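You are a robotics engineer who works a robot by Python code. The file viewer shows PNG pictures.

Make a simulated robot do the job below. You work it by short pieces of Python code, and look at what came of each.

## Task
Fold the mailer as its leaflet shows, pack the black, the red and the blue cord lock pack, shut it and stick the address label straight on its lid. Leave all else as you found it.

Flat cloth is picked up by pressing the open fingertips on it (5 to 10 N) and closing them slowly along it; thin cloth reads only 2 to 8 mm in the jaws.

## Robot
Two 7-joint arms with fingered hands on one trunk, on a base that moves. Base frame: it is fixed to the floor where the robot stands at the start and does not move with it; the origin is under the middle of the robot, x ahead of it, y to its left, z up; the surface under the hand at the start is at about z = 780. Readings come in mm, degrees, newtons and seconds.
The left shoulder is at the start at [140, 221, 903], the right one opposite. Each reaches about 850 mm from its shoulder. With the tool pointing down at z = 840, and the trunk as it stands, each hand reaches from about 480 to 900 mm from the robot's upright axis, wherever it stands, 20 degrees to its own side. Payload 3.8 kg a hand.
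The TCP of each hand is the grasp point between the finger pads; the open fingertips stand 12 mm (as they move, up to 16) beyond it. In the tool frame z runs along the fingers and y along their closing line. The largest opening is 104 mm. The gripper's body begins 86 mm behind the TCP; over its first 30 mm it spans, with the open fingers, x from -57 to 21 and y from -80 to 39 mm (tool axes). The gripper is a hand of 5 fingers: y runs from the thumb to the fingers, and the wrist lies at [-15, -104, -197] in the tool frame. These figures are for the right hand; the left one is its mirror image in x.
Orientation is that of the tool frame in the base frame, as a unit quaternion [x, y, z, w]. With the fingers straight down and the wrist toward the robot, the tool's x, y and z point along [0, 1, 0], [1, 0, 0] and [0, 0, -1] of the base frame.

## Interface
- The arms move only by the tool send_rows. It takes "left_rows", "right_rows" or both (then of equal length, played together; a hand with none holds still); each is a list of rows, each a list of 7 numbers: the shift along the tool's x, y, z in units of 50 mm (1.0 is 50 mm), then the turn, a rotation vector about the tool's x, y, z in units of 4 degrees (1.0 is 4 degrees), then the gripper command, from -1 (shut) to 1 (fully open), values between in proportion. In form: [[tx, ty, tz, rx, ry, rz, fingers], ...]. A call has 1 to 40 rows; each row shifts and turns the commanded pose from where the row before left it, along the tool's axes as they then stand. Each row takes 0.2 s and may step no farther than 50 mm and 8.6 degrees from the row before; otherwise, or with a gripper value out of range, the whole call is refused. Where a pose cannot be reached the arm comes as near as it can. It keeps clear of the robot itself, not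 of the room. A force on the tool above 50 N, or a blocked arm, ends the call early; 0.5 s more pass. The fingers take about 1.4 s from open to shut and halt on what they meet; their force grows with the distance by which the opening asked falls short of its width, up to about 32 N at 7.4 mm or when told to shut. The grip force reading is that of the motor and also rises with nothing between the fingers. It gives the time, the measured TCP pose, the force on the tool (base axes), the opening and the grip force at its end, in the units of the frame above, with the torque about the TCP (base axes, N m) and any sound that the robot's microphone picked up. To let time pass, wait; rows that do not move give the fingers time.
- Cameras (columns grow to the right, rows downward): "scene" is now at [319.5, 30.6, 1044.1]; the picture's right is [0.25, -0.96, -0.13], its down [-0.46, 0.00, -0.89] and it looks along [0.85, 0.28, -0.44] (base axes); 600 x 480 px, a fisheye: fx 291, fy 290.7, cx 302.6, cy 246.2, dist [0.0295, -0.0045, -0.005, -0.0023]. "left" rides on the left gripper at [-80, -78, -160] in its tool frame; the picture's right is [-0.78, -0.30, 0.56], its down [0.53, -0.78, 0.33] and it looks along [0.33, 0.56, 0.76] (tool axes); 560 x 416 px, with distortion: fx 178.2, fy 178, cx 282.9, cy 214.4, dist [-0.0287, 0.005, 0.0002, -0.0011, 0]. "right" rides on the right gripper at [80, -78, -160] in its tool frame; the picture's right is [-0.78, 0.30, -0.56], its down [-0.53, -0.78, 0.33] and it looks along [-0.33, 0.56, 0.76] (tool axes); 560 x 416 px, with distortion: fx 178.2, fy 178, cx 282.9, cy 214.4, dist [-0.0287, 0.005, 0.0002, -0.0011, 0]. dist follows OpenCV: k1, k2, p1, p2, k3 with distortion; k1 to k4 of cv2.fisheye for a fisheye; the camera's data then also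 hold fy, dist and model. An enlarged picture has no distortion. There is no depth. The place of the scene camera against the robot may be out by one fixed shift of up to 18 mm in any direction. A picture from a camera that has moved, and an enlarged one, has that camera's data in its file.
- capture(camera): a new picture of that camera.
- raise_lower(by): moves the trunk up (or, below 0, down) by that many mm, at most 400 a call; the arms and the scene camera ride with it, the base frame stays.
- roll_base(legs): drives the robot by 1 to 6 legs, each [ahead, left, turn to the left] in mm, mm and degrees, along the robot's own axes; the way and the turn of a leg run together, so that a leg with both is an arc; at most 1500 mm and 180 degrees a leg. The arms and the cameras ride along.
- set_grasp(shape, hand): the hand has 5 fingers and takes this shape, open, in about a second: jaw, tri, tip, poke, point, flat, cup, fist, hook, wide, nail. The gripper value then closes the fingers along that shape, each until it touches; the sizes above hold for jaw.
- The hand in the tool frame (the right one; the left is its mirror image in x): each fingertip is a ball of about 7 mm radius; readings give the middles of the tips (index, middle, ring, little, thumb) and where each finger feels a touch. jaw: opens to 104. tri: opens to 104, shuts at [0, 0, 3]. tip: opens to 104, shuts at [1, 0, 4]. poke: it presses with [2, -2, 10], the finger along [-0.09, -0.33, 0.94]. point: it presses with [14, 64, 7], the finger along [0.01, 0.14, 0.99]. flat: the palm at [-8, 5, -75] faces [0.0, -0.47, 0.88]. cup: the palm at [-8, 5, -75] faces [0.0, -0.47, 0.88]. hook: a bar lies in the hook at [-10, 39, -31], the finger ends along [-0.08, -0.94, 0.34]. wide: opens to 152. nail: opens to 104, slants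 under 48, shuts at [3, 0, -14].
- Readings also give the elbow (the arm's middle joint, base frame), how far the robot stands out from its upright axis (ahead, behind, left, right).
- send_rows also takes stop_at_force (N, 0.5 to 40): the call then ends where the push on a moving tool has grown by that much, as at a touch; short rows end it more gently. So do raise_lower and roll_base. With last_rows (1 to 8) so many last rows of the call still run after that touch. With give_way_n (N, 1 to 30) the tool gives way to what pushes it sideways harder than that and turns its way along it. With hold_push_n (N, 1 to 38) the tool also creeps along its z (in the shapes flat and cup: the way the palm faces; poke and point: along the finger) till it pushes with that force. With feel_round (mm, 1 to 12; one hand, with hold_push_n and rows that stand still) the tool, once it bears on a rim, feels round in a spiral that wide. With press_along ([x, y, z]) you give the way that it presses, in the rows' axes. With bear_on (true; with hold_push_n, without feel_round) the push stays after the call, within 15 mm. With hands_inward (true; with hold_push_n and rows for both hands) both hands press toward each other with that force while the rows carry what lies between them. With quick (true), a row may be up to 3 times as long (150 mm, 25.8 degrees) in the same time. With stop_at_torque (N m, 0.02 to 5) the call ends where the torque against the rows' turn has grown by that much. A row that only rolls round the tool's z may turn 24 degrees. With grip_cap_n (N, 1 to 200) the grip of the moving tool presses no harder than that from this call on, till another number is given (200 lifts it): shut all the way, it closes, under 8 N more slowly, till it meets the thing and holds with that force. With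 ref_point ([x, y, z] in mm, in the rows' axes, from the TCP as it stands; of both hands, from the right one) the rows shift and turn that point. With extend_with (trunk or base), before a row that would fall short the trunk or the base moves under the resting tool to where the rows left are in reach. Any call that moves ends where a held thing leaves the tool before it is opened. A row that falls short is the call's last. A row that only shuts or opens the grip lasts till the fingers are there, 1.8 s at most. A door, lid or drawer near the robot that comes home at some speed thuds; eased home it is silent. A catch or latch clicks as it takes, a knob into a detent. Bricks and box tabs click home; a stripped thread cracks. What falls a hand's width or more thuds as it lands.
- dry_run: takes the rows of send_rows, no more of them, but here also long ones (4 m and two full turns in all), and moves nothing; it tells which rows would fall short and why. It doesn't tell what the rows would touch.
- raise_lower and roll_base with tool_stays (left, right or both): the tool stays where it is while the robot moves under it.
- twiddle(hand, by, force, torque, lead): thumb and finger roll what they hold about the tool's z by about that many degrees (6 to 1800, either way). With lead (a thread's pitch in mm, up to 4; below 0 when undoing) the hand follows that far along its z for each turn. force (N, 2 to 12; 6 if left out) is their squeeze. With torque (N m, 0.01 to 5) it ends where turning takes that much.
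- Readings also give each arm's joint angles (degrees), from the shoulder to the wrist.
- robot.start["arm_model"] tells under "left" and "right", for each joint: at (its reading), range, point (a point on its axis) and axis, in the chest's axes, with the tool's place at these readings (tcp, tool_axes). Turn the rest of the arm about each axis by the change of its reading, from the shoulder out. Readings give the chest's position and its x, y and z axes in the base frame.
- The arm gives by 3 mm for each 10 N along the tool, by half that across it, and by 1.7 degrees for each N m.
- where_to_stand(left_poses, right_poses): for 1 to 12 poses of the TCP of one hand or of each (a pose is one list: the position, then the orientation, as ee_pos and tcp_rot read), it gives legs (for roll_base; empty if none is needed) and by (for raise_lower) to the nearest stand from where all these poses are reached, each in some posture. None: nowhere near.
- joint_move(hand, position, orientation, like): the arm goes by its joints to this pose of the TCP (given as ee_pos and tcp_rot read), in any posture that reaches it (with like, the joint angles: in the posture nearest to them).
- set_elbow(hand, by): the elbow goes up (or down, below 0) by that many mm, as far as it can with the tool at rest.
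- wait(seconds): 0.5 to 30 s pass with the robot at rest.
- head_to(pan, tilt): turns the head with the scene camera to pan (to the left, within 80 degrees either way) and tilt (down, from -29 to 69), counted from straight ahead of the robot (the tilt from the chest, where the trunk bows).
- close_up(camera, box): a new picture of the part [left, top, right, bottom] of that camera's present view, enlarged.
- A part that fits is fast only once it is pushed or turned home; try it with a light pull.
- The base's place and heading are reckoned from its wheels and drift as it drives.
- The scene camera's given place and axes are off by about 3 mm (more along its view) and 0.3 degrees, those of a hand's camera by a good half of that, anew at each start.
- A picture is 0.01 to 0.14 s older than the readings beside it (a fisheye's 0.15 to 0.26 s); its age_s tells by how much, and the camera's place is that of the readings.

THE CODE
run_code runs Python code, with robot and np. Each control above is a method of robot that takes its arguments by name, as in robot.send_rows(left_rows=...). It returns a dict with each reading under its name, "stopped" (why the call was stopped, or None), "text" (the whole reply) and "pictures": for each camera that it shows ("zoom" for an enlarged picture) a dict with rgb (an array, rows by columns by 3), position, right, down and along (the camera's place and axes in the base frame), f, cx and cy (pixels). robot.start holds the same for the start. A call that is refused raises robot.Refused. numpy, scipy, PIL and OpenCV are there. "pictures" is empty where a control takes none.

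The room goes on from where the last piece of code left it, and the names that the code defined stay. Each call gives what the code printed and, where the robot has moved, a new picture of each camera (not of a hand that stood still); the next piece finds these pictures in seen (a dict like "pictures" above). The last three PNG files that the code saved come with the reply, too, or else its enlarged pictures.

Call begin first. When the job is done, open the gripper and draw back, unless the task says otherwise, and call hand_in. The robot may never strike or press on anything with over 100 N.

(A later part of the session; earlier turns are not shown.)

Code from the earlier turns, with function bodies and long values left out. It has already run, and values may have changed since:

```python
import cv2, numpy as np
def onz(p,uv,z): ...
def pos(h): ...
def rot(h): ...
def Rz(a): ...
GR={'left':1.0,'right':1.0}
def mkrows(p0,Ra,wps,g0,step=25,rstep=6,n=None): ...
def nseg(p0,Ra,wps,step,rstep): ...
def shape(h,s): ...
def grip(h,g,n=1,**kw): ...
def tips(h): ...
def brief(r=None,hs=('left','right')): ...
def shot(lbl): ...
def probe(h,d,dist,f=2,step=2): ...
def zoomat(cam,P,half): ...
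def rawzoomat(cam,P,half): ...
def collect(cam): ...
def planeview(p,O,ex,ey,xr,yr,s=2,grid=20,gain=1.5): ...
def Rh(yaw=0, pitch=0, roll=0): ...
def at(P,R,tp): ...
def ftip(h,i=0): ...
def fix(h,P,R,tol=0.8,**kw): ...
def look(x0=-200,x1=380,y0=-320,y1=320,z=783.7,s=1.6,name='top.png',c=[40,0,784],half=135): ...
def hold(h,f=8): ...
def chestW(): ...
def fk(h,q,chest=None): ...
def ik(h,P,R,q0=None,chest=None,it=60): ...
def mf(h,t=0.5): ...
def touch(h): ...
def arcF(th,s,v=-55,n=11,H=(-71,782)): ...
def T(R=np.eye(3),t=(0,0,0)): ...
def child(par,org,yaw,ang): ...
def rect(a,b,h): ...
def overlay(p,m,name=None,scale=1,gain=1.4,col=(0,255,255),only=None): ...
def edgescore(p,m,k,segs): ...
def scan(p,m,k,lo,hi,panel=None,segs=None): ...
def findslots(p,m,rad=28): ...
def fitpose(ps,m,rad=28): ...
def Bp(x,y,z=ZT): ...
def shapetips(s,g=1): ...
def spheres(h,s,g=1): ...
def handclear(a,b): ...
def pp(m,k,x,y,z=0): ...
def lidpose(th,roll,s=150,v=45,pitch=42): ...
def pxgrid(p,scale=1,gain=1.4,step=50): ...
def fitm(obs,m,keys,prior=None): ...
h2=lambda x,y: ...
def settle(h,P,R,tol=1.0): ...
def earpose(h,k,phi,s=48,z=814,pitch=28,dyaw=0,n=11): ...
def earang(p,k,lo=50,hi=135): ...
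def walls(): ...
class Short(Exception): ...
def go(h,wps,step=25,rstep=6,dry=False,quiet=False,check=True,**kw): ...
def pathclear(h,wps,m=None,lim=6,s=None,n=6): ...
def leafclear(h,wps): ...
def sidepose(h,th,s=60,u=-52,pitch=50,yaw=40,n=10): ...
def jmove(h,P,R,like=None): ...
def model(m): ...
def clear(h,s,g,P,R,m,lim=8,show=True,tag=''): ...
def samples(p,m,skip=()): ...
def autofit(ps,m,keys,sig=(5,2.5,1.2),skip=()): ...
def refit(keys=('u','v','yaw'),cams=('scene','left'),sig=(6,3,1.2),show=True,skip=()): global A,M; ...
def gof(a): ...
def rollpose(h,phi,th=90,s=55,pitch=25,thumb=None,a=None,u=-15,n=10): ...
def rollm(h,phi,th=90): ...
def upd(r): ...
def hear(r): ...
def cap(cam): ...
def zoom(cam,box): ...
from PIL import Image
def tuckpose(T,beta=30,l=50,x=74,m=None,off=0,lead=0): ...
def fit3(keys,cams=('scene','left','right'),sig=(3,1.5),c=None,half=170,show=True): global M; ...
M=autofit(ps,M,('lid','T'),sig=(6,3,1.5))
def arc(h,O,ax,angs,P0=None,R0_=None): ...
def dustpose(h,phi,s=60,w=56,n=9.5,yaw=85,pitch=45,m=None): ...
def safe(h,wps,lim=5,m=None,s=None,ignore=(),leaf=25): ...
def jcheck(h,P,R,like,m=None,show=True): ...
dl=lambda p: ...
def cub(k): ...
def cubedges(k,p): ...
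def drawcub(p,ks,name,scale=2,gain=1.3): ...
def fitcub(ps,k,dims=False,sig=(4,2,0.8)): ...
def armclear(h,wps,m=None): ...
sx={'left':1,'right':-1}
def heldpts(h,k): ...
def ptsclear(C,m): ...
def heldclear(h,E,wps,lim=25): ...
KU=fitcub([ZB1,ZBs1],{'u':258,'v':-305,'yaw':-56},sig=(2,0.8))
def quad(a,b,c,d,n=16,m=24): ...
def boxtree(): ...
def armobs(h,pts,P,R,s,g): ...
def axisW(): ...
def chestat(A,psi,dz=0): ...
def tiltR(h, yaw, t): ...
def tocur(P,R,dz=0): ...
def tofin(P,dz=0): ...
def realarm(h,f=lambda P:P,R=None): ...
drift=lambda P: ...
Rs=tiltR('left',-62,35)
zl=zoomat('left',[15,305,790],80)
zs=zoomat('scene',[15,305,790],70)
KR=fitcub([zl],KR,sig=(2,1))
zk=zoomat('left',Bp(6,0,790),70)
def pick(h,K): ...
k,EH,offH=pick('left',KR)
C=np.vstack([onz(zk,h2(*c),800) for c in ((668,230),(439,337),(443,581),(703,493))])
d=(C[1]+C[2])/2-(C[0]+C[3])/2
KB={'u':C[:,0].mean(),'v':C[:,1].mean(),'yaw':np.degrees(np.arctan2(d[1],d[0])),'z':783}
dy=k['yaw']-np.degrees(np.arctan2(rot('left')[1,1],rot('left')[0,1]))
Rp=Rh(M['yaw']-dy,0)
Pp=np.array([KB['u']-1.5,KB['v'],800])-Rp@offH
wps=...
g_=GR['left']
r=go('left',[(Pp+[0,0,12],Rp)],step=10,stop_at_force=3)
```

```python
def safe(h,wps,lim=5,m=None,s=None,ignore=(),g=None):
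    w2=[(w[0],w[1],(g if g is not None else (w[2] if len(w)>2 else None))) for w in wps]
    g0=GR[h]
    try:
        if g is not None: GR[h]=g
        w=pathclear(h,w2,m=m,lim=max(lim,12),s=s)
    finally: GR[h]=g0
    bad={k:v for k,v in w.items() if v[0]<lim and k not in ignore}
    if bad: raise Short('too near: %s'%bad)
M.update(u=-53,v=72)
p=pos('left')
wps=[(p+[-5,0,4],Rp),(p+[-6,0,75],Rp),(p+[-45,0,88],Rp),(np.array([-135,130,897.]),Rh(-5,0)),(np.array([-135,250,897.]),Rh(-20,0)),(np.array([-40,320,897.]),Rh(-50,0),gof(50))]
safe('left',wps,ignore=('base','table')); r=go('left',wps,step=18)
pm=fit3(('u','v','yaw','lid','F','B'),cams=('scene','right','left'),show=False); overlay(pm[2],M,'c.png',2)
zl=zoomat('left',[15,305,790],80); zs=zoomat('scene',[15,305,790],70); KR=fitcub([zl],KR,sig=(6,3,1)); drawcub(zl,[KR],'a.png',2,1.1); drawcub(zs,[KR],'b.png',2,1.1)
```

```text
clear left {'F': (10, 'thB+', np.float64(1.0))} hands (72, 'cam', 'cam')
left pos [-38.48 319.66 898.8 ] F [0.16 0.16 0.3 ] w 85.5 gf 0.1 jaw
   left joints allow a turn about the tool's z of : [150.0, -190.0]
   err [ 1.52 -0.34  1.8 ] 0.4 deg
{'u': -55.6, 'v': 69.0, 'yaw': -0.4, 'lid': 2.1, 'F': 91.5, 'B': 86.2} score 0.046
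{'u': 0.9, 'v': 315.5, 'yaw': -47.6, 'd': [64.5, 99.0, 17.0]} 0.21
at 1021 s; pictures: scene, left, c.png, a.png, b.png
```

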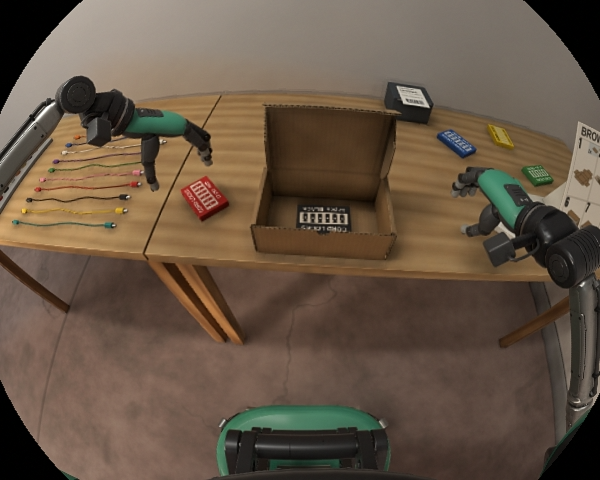

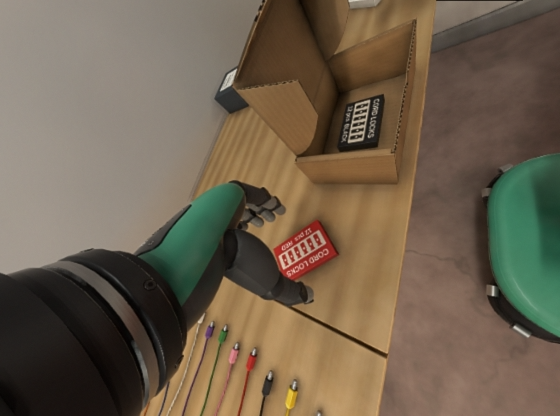

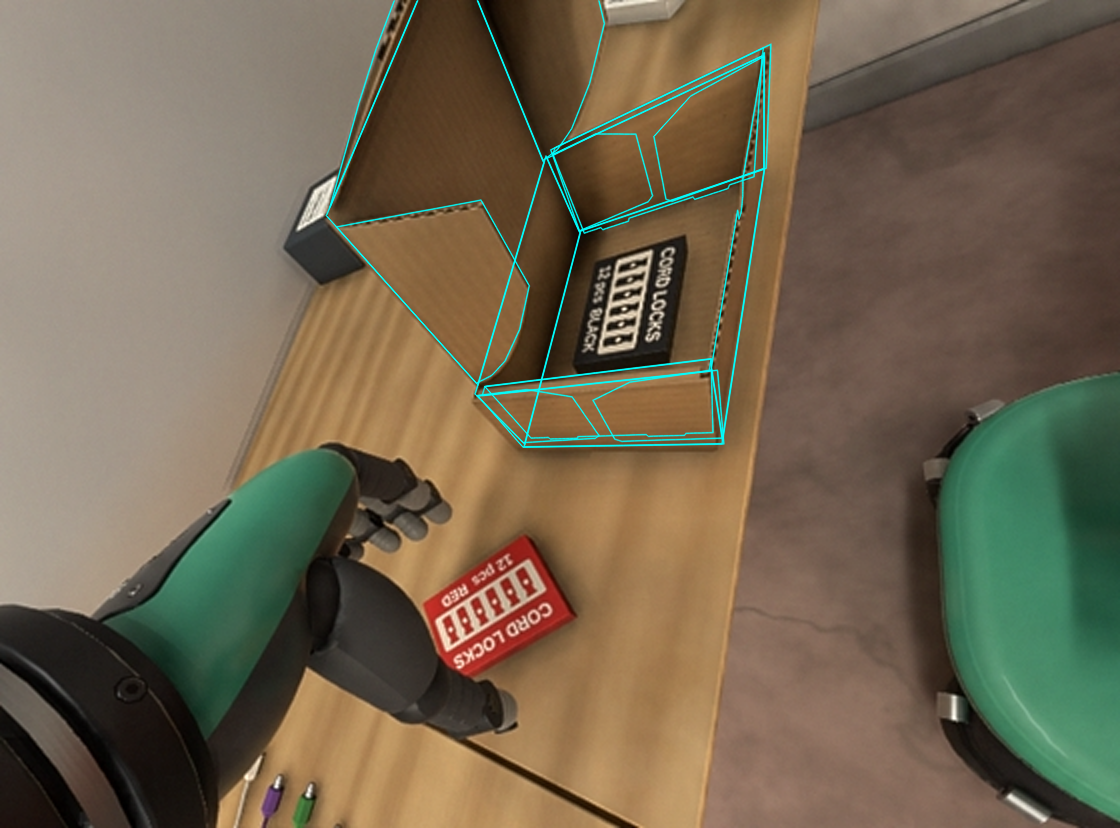

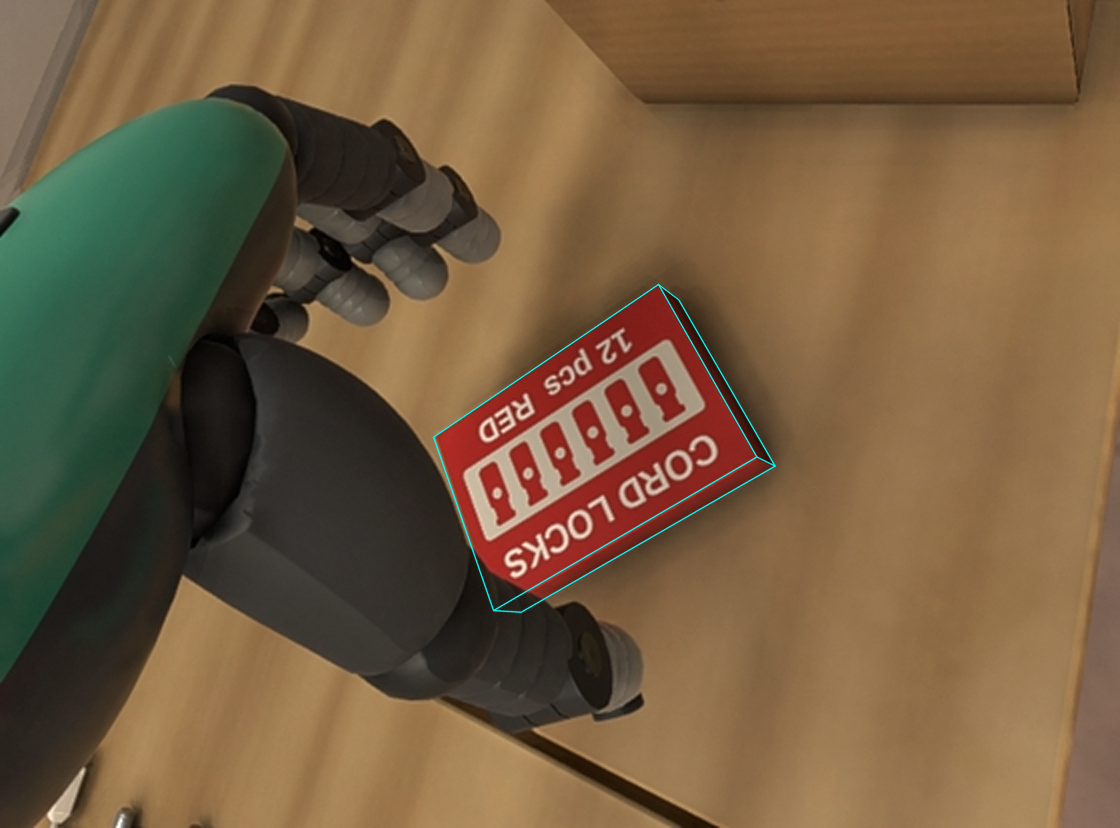

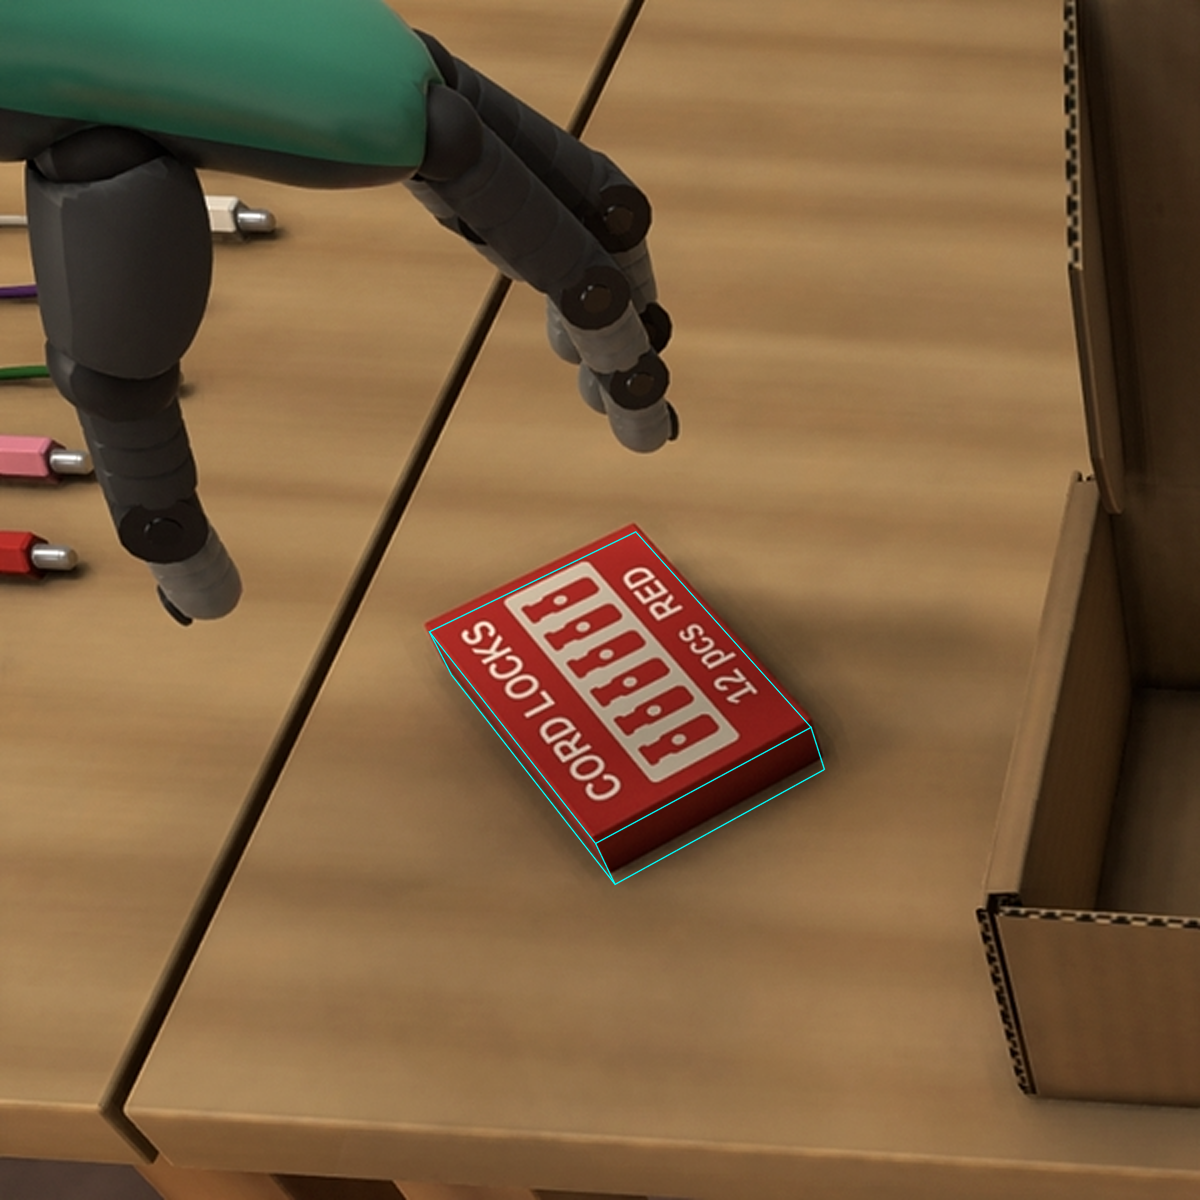

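```python
M.update(u=-54.5,v=71.5)
k,EH,offH=pick('left',KR); print(offH,GR)
dy=k['yaw']-np.degrees(np.arctan2(rot('left')[1,1],rot('left')[0,1])); print(dy)
Rp=Rh(M['yaw']+0.7-dy,0); Pp=np.array([KB['u']-3,KB['v'],800])-Rp@offH; print(Pp)
wps=[(np.array([-10,320,892.]),Rh(-40,0)),(np.array([-90,300,892.]),Rh(-20,0)),(np.array([-130,240,892.]),Rh(-15,0)),(np.array([-130,110,892.]),Rh(-5,0)),(np.r_[Pp[0]-40,Pp[1],888],Rp),(np.r_[Pp[0]-4,Pp[1],882],Rp)]
safe('left',wps,g=gof(40)); w=heldclear('left',EH,wps)
assert GR['left']==-1
r=go('left',wps,step=20); settle('left',*wps[-1])
print(touch('left'))
```

```text
clear left {'table': (6, 'midT', np.float64(2.0))} hands (384, 'cam', 'cam')
left pos [  0.01 315.29 792.6 ] F [-0.03 -0.09  0.  ] w 58.9 gf 13.8 jaw
   left_mean force : [0.04, -0.08, -0.08]
   left_touch : [[-6.2, 32.3, 4.8], [10.4, 31.7, 4.7], [26.6, 31.8, 0.1], None, [0.4, -32.8, 3.5]]
   right_mean force : [-0.22, -0.13, 0.1]
   left joints allow a turn about the tool's z of : [80.0, -200.0]
{'u': 2.8, 'v': 318.5, 'yaw': -47.4, 'd': [64.5, 99.0, 17.0], 'z': 808.4} 0.129
[ 6.39 -0.68 12.58] {'left': -1, 'right': -0.11538461538461542}
0.08757823842559276
[-56.25  68.06 812.58]
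clear left {} hands (66, 'cam', 'cam')
held {'L': 23, 'L1': 21, 'F': 19, 'L2': 23}
left pos [-60.28  69.77 881.4 ] F [ 0.03 -0.22 -0.3 ] w 58.7 gf 13.6 jaw
   left_touch : [[-5.7, 31.7, 3.3], [12.6, 31.9, 4.7], [28.6, 31.8, -0.4], None, [-0.6, -33.0, 2.8]]
   left joints allow a turn about the tool's z of : [180.0, -120.0]
   err [-0.02  1.71 -0.6 ] 0.2 deg
[[-26.9, 62.4, 877.7], [-27.3, 80.1, 877.6], [-27.8, 96.2, 881.1], None, [-91.6, 68.5, 878.4]]
at 1036 s; pictures: scene, left, a.png
```

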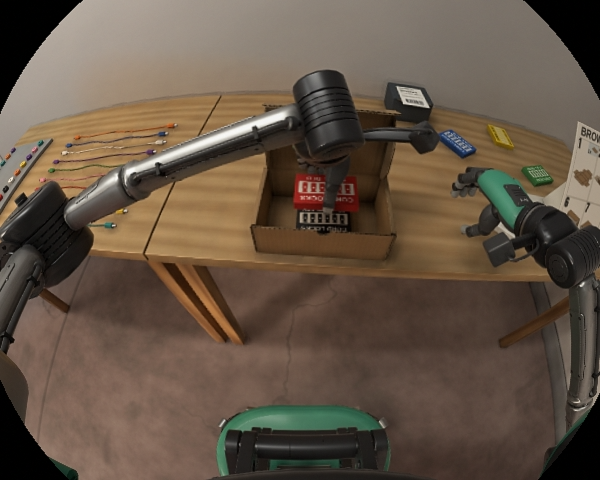

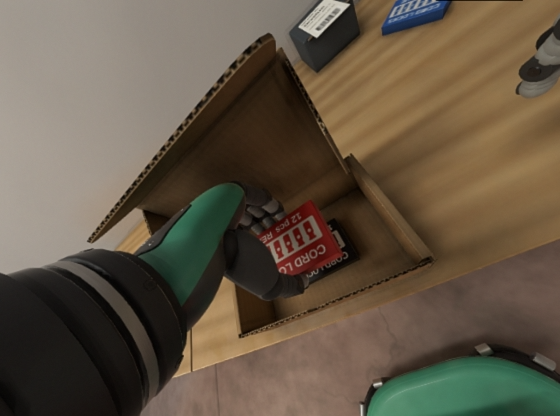

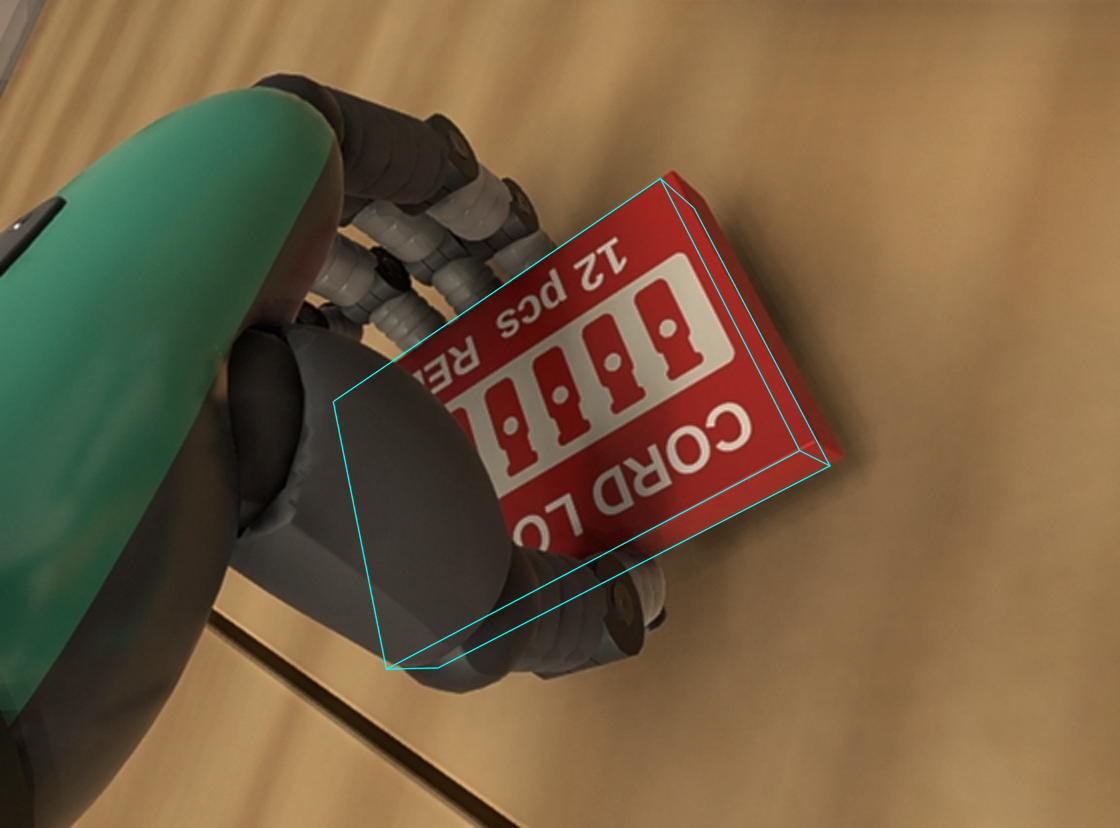

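```python
Pp=Pp+[0,2.5,0]
r=go('left',[(Pp+[-1,0,12],Rp)],step=10,stop_at_force=3)
if not r['stopped']: r=probe('left',[0,0,-1],18,f=2)
print(Pp,pos('left'))
if abs(pos('left')[2]-Pp[2])<4:
    r=grip('left',gof(44),6); print(touch('left'))
    p=pos('left')
    wps=[(p+[0,0,18],Rp),(p+[-6,0,70],Rp),(p+[-45,0,82],Rp),(np.array([-135,130,897.]),Rh(-5,0)),(np.array([-135,250,897.]),Rh(-20,5)),(np.array([-80,320,900.]),Rh(-30,15))]
    safe('left',wps,ignore=('base','table')); r=go('left',wps,step=15)
    pm=fit3((),cams=('scene','left'),c=Bp(0,0,820),half=110)
```

```text
left pos [-57.78  67.78 828.6 ] F [ 0.7  -0.44 -0.1 ] w 58.8 gf 14.1 jaw
   left_touch : [[-6.0, 31.7, 4.2], [12.7, 31.6, 4.4], [28.5, 31.9, 1.1], None, [-0.8, -33.1, 3.1]]
   left joints allow a turn about the tool's z of : [180.0, -120.0]
   err [-0.52 -2.78  4.02] 0.1 deg
STOPPED stopped in row 9 (left hand): the force on the tool changed by as much as was asked; the commanded pose now lies on the row's line, as far along as the tool got
probe stopped in row 9 (left hand): the force on the tool changed by as much as was asked; the commanded pose now lies on the row's line, as far along as the tool got pos [-57.24  69.71 810.4 ] F [-0.09 -0.28  1.  ] tip [-19.42  63.91 806.65]
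[-56.25  70.56 812.58] [-57.24  69.71 810.4 ]
None
clear left {'F': (8, 'thM+', np.float64(1.3))} hands (64, 'cam', 'cam')
left pos [-82.41 320.36 899.8 ] F [ 0.38  1.14 -0.5 ] w 72.9 gf 0.0 jaw
   left joints allow a turn about the tool's z of : [190.0, -140.0]
   err [-2.41  0.36 -0.2 ] 0.6 deg
at 1051 s; pictures: scene, left, a.png, b.png
```

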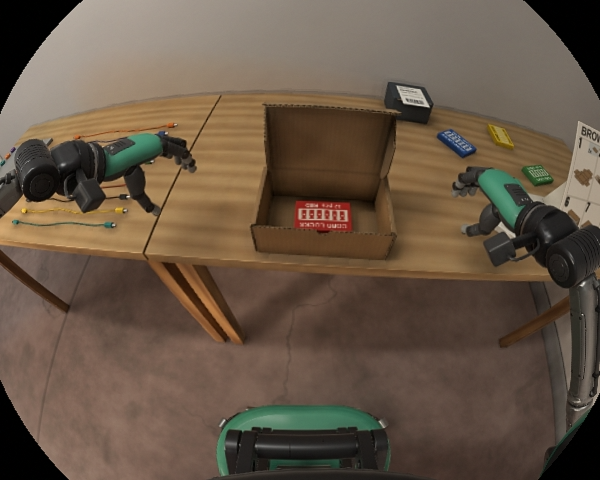

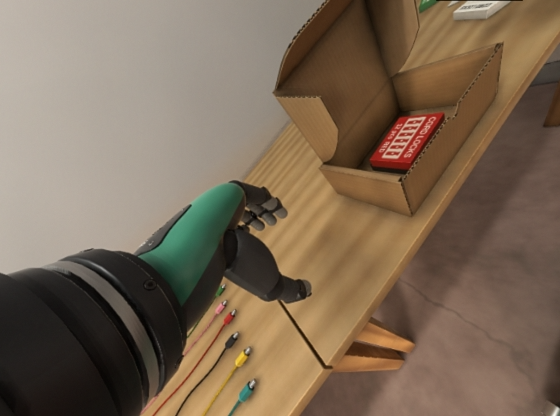

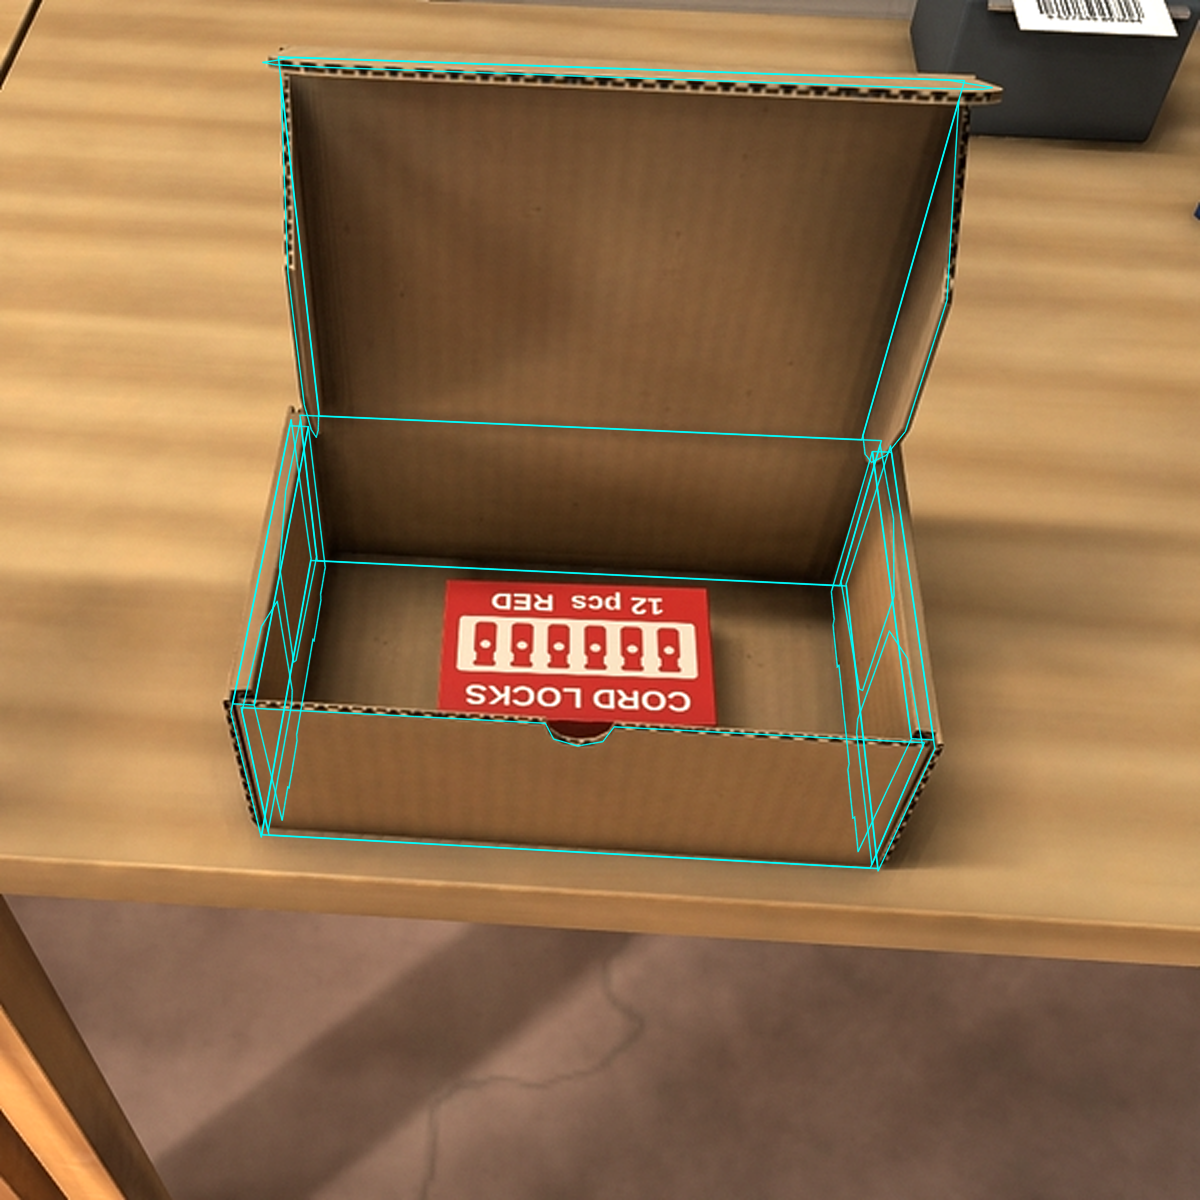

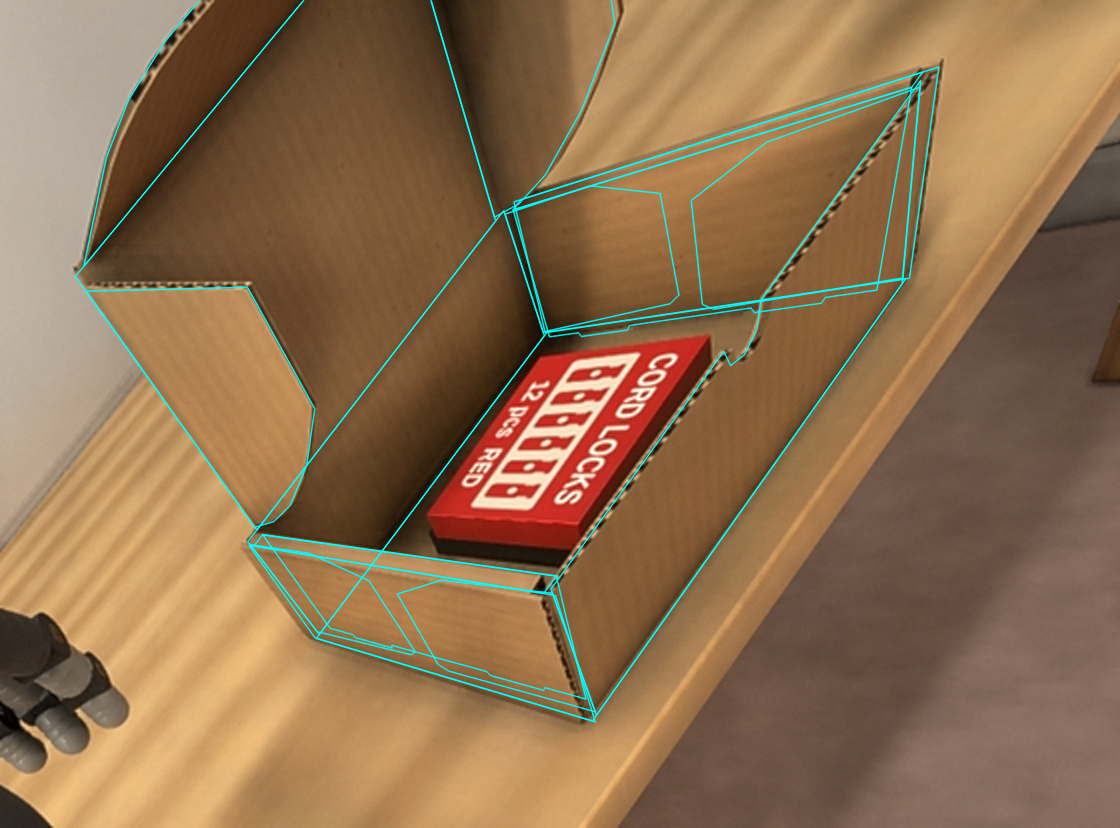

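```python
wps=[(np.array([-90,-200,900.]),Rh(-10,15),gof(50))]
safe('right',wps); r=go('right',wps)
r=upd(robot.roll_base(legs=[[150,-8,-3]])); print(r['stopped'],axisW(),pos('left'),pos('right'))
pm=fit3(('u','v','yaw'),cams=('scene','right','left'),show=False); BT=boxtree(); realarm('right')
wps=[(np.array([160,-260,900.]),Rh(-35,8)),(np.array([240,-290,880.]),Rh(-55,0))]
safe('right',wps); armclear('right',wps)
for w in wps: r=go('right',[w]); realarm('right')
zr=zoomat('right',[262,-305,790],80); zs=zoomat('scene',[262,-305,790],60); KU=fitcub([zr],{**KU,'u':263,'v':-303},sig=(5,2.5,1)); drawcub(zr,[KU],'a.png',2,1.1); drawcub(zs,[KU],'b.png',2,1.1)
```

```text
clear right {} hands (355, 'cam', 'cam')
right pos [ -90.56 -201.86  900.1 ] F [-0.09 -0.92  0.6 ] w 84.5 gf 0.1 jaw
   right joints allow a turn about the tool's z of : [90.0, -240.0]
   err [-0.56 -1.86  0.1 ] 0.2 deg
None (array([-420.78,   73.34]), 0.40000000000000213) [ 77.84 289.5  901.4 ] [  41.76 -227.65  900.3 ]
{'u': -57.9, 'v': 71.5, 'yaw': -1.0} score 0.066
   [  42. -228.  900.] elbow [-345. -315.  861.] {'leaf': 162, 'box': 79, 'disp': 253, 'wall': 366, 'z': 16} [7.8, 33.5, 8.0, 141.6, 16.1, -88.4, 30.1]
clear right {} hands (359, 'cam', 'cam')
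forearm-lid clearance [144, 152]
right pos [ 164.54 -260.9   899.9 ] F [ 0.95  0.95 -0.1 ] w 85.8 gf 0.1 jaw
   right joints allow a turn about the tool's z of : [160.0, -210.0]
   err [ 4.54 -0.9  -0.1 ] 0.4 deg
   [ 165. -261.  900.] elbow [-205. -280.  890.] {'leaf': 161, 'box': 138, 'disp': 142, 'wall': 249, 'z': 45} [40.7, 27.4, -9.5, 108.1, 1.6, -99.2, 40.6]
right pos [ 241.05 -287.2   882.  ] F [-0.38 -0.51 -0.1 ] w 85.8 gf 0.0 jaw
   right joints allow a turn about the tool's z of : [50.0, -120.0]
   err [1.05 2.8  2.  ] 0.3 deg
   [ 241. -287.  882.] elbow [-131. -237.  941.] {'leaf': 172, 'box': 150, 'disp': 105, 'wall': 181, 'z': 96} [60.0, 18.8, -12.9, 73.9, -7.4, -98.5, 51.5]
{'u': 258.5, 'v': -301.8, 'yaw': -56.3, 'd': [64.5, 99.0, 17.0]} 0.256
at 1057 s; pictures: scene, right, left, a.png, b.png
```

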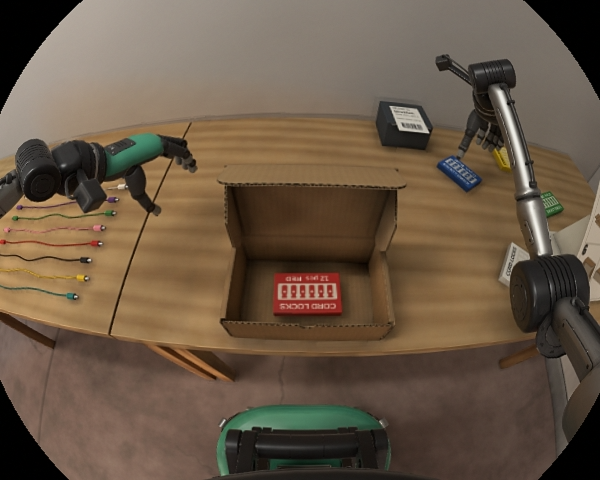

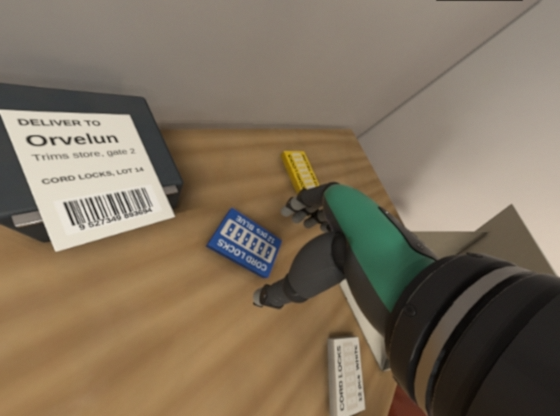

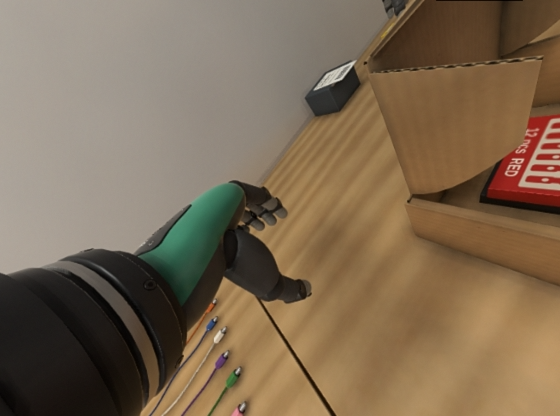

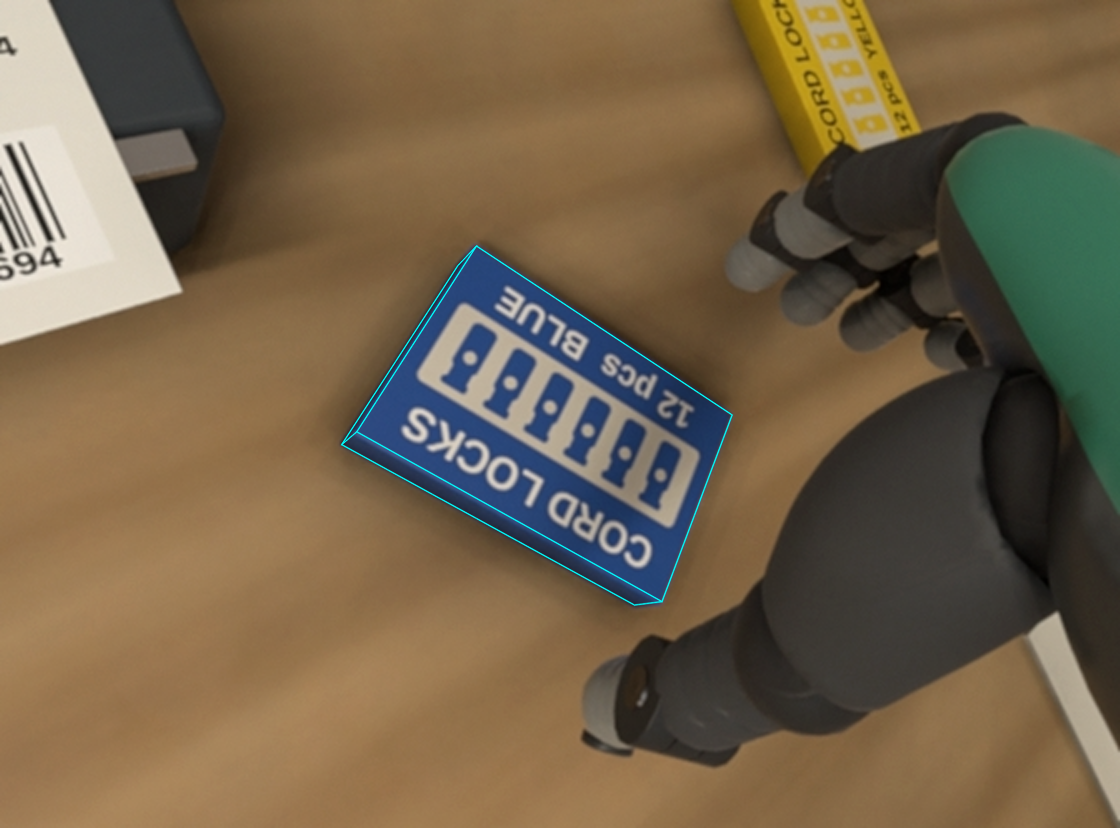

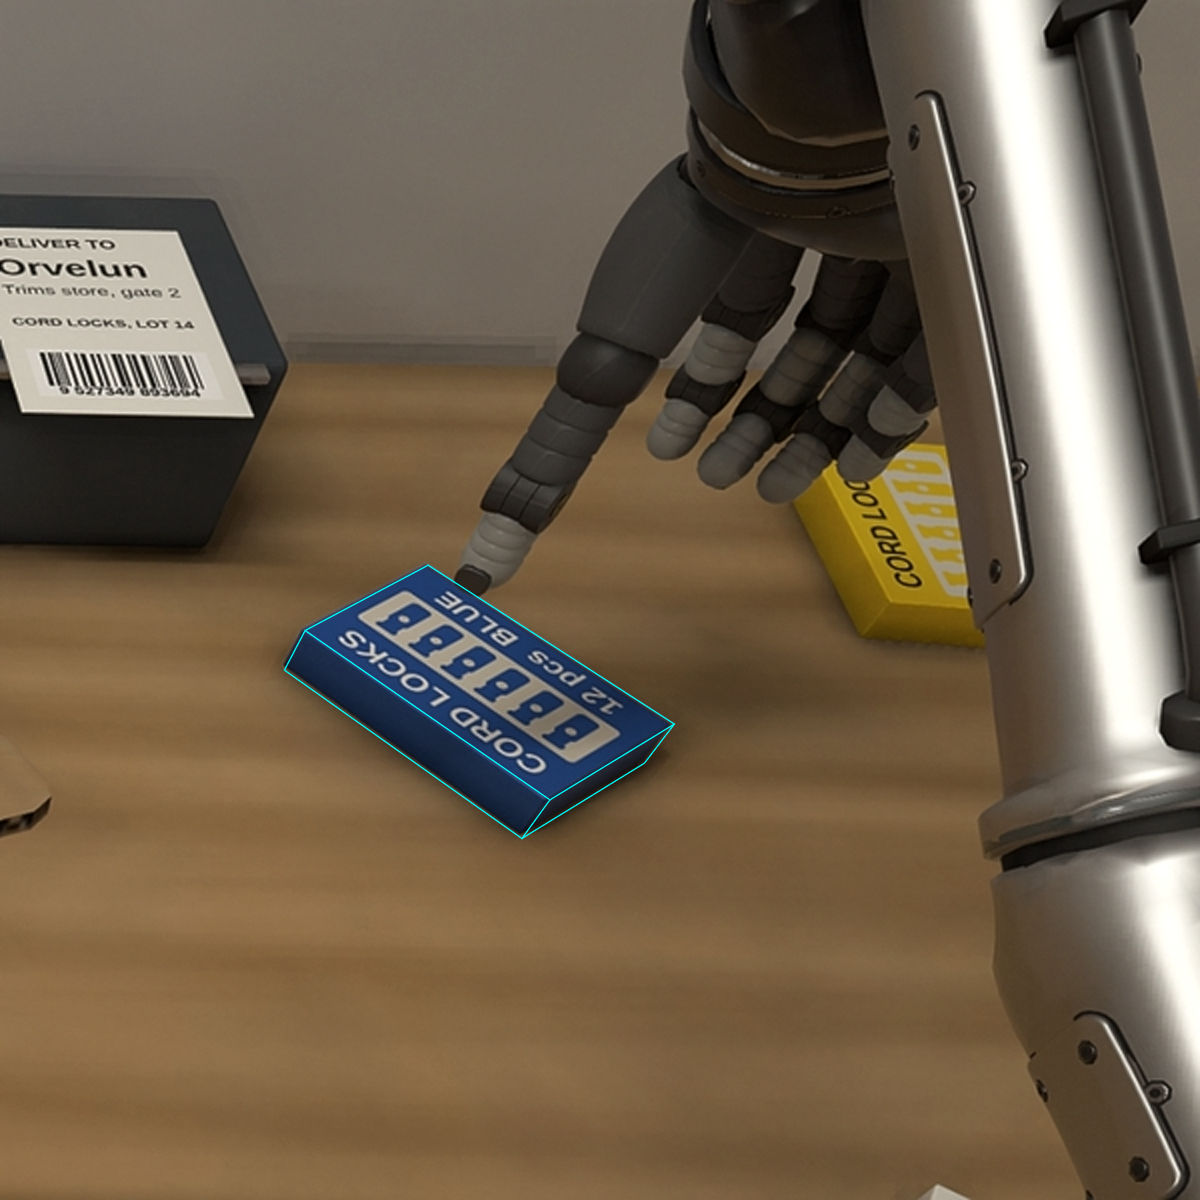

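```python
ZL2=cap('right'); ZLs2=zoomat('scene',[380,-175,860],45); ZL2z=zoom('right',[0,70,230,270])
Image.fromarray(pxgrid(ZL2z,2,1.0)).save('b.png'); Image.fromarray(pxgrid(ZLs2,2,1.2)).save('c.png')
k,EH,offH=pick('right',KU); print(offH,GR); realarm('right')
dy=k['yaw']-np.degrees(np.arctan2(rot('right')[1,1],rot('right')[0,1])); print(dy)
```

```text
clear right {'table': (6, 'midT', np.float64(2.0))} hands (441, 'idxP', 'cam')
right pos [ 261.17 -300.85  793.9 ] F [ 0.09 -0.03 -0.6 ] w 59.9 gf 13.9 jaw
   left_mean force : [0.02, -0.23, -0.08]
   right_mean force : [0.07, 0.2, 0.06]
   right_touch : [[5.6, 32.0, 3.4], [-10.7, 30.9, 4.5], [-28.2, 30.9, 1.1], None, [1.5, -34.7, 3.4]]
   right joints allow a turn about the tool's z of : [30.0, -100.0]
{'u': 258.4, 'v': -299.2, 'yaw': -57.1, 'd': [64.5, 99.0, 17.0], 'z': 809.5} 0.157
[-1.02 -2.17 13.91] {'left': 0.42307692307692313, 'right': -1}
   [ 260. -301.  823.] elbow [-130. -230.  940.] {'leaf': 178, 'box': 143, 'disp': 94, 'wall': 159, 'z': 95} [60.0, 17.2, -12.6, 62.6, -8.9, -88.5, 54.8]
-0.6463655197044247
at 1065 s; pictures: scene, right, b.png, c.png, a.png
```

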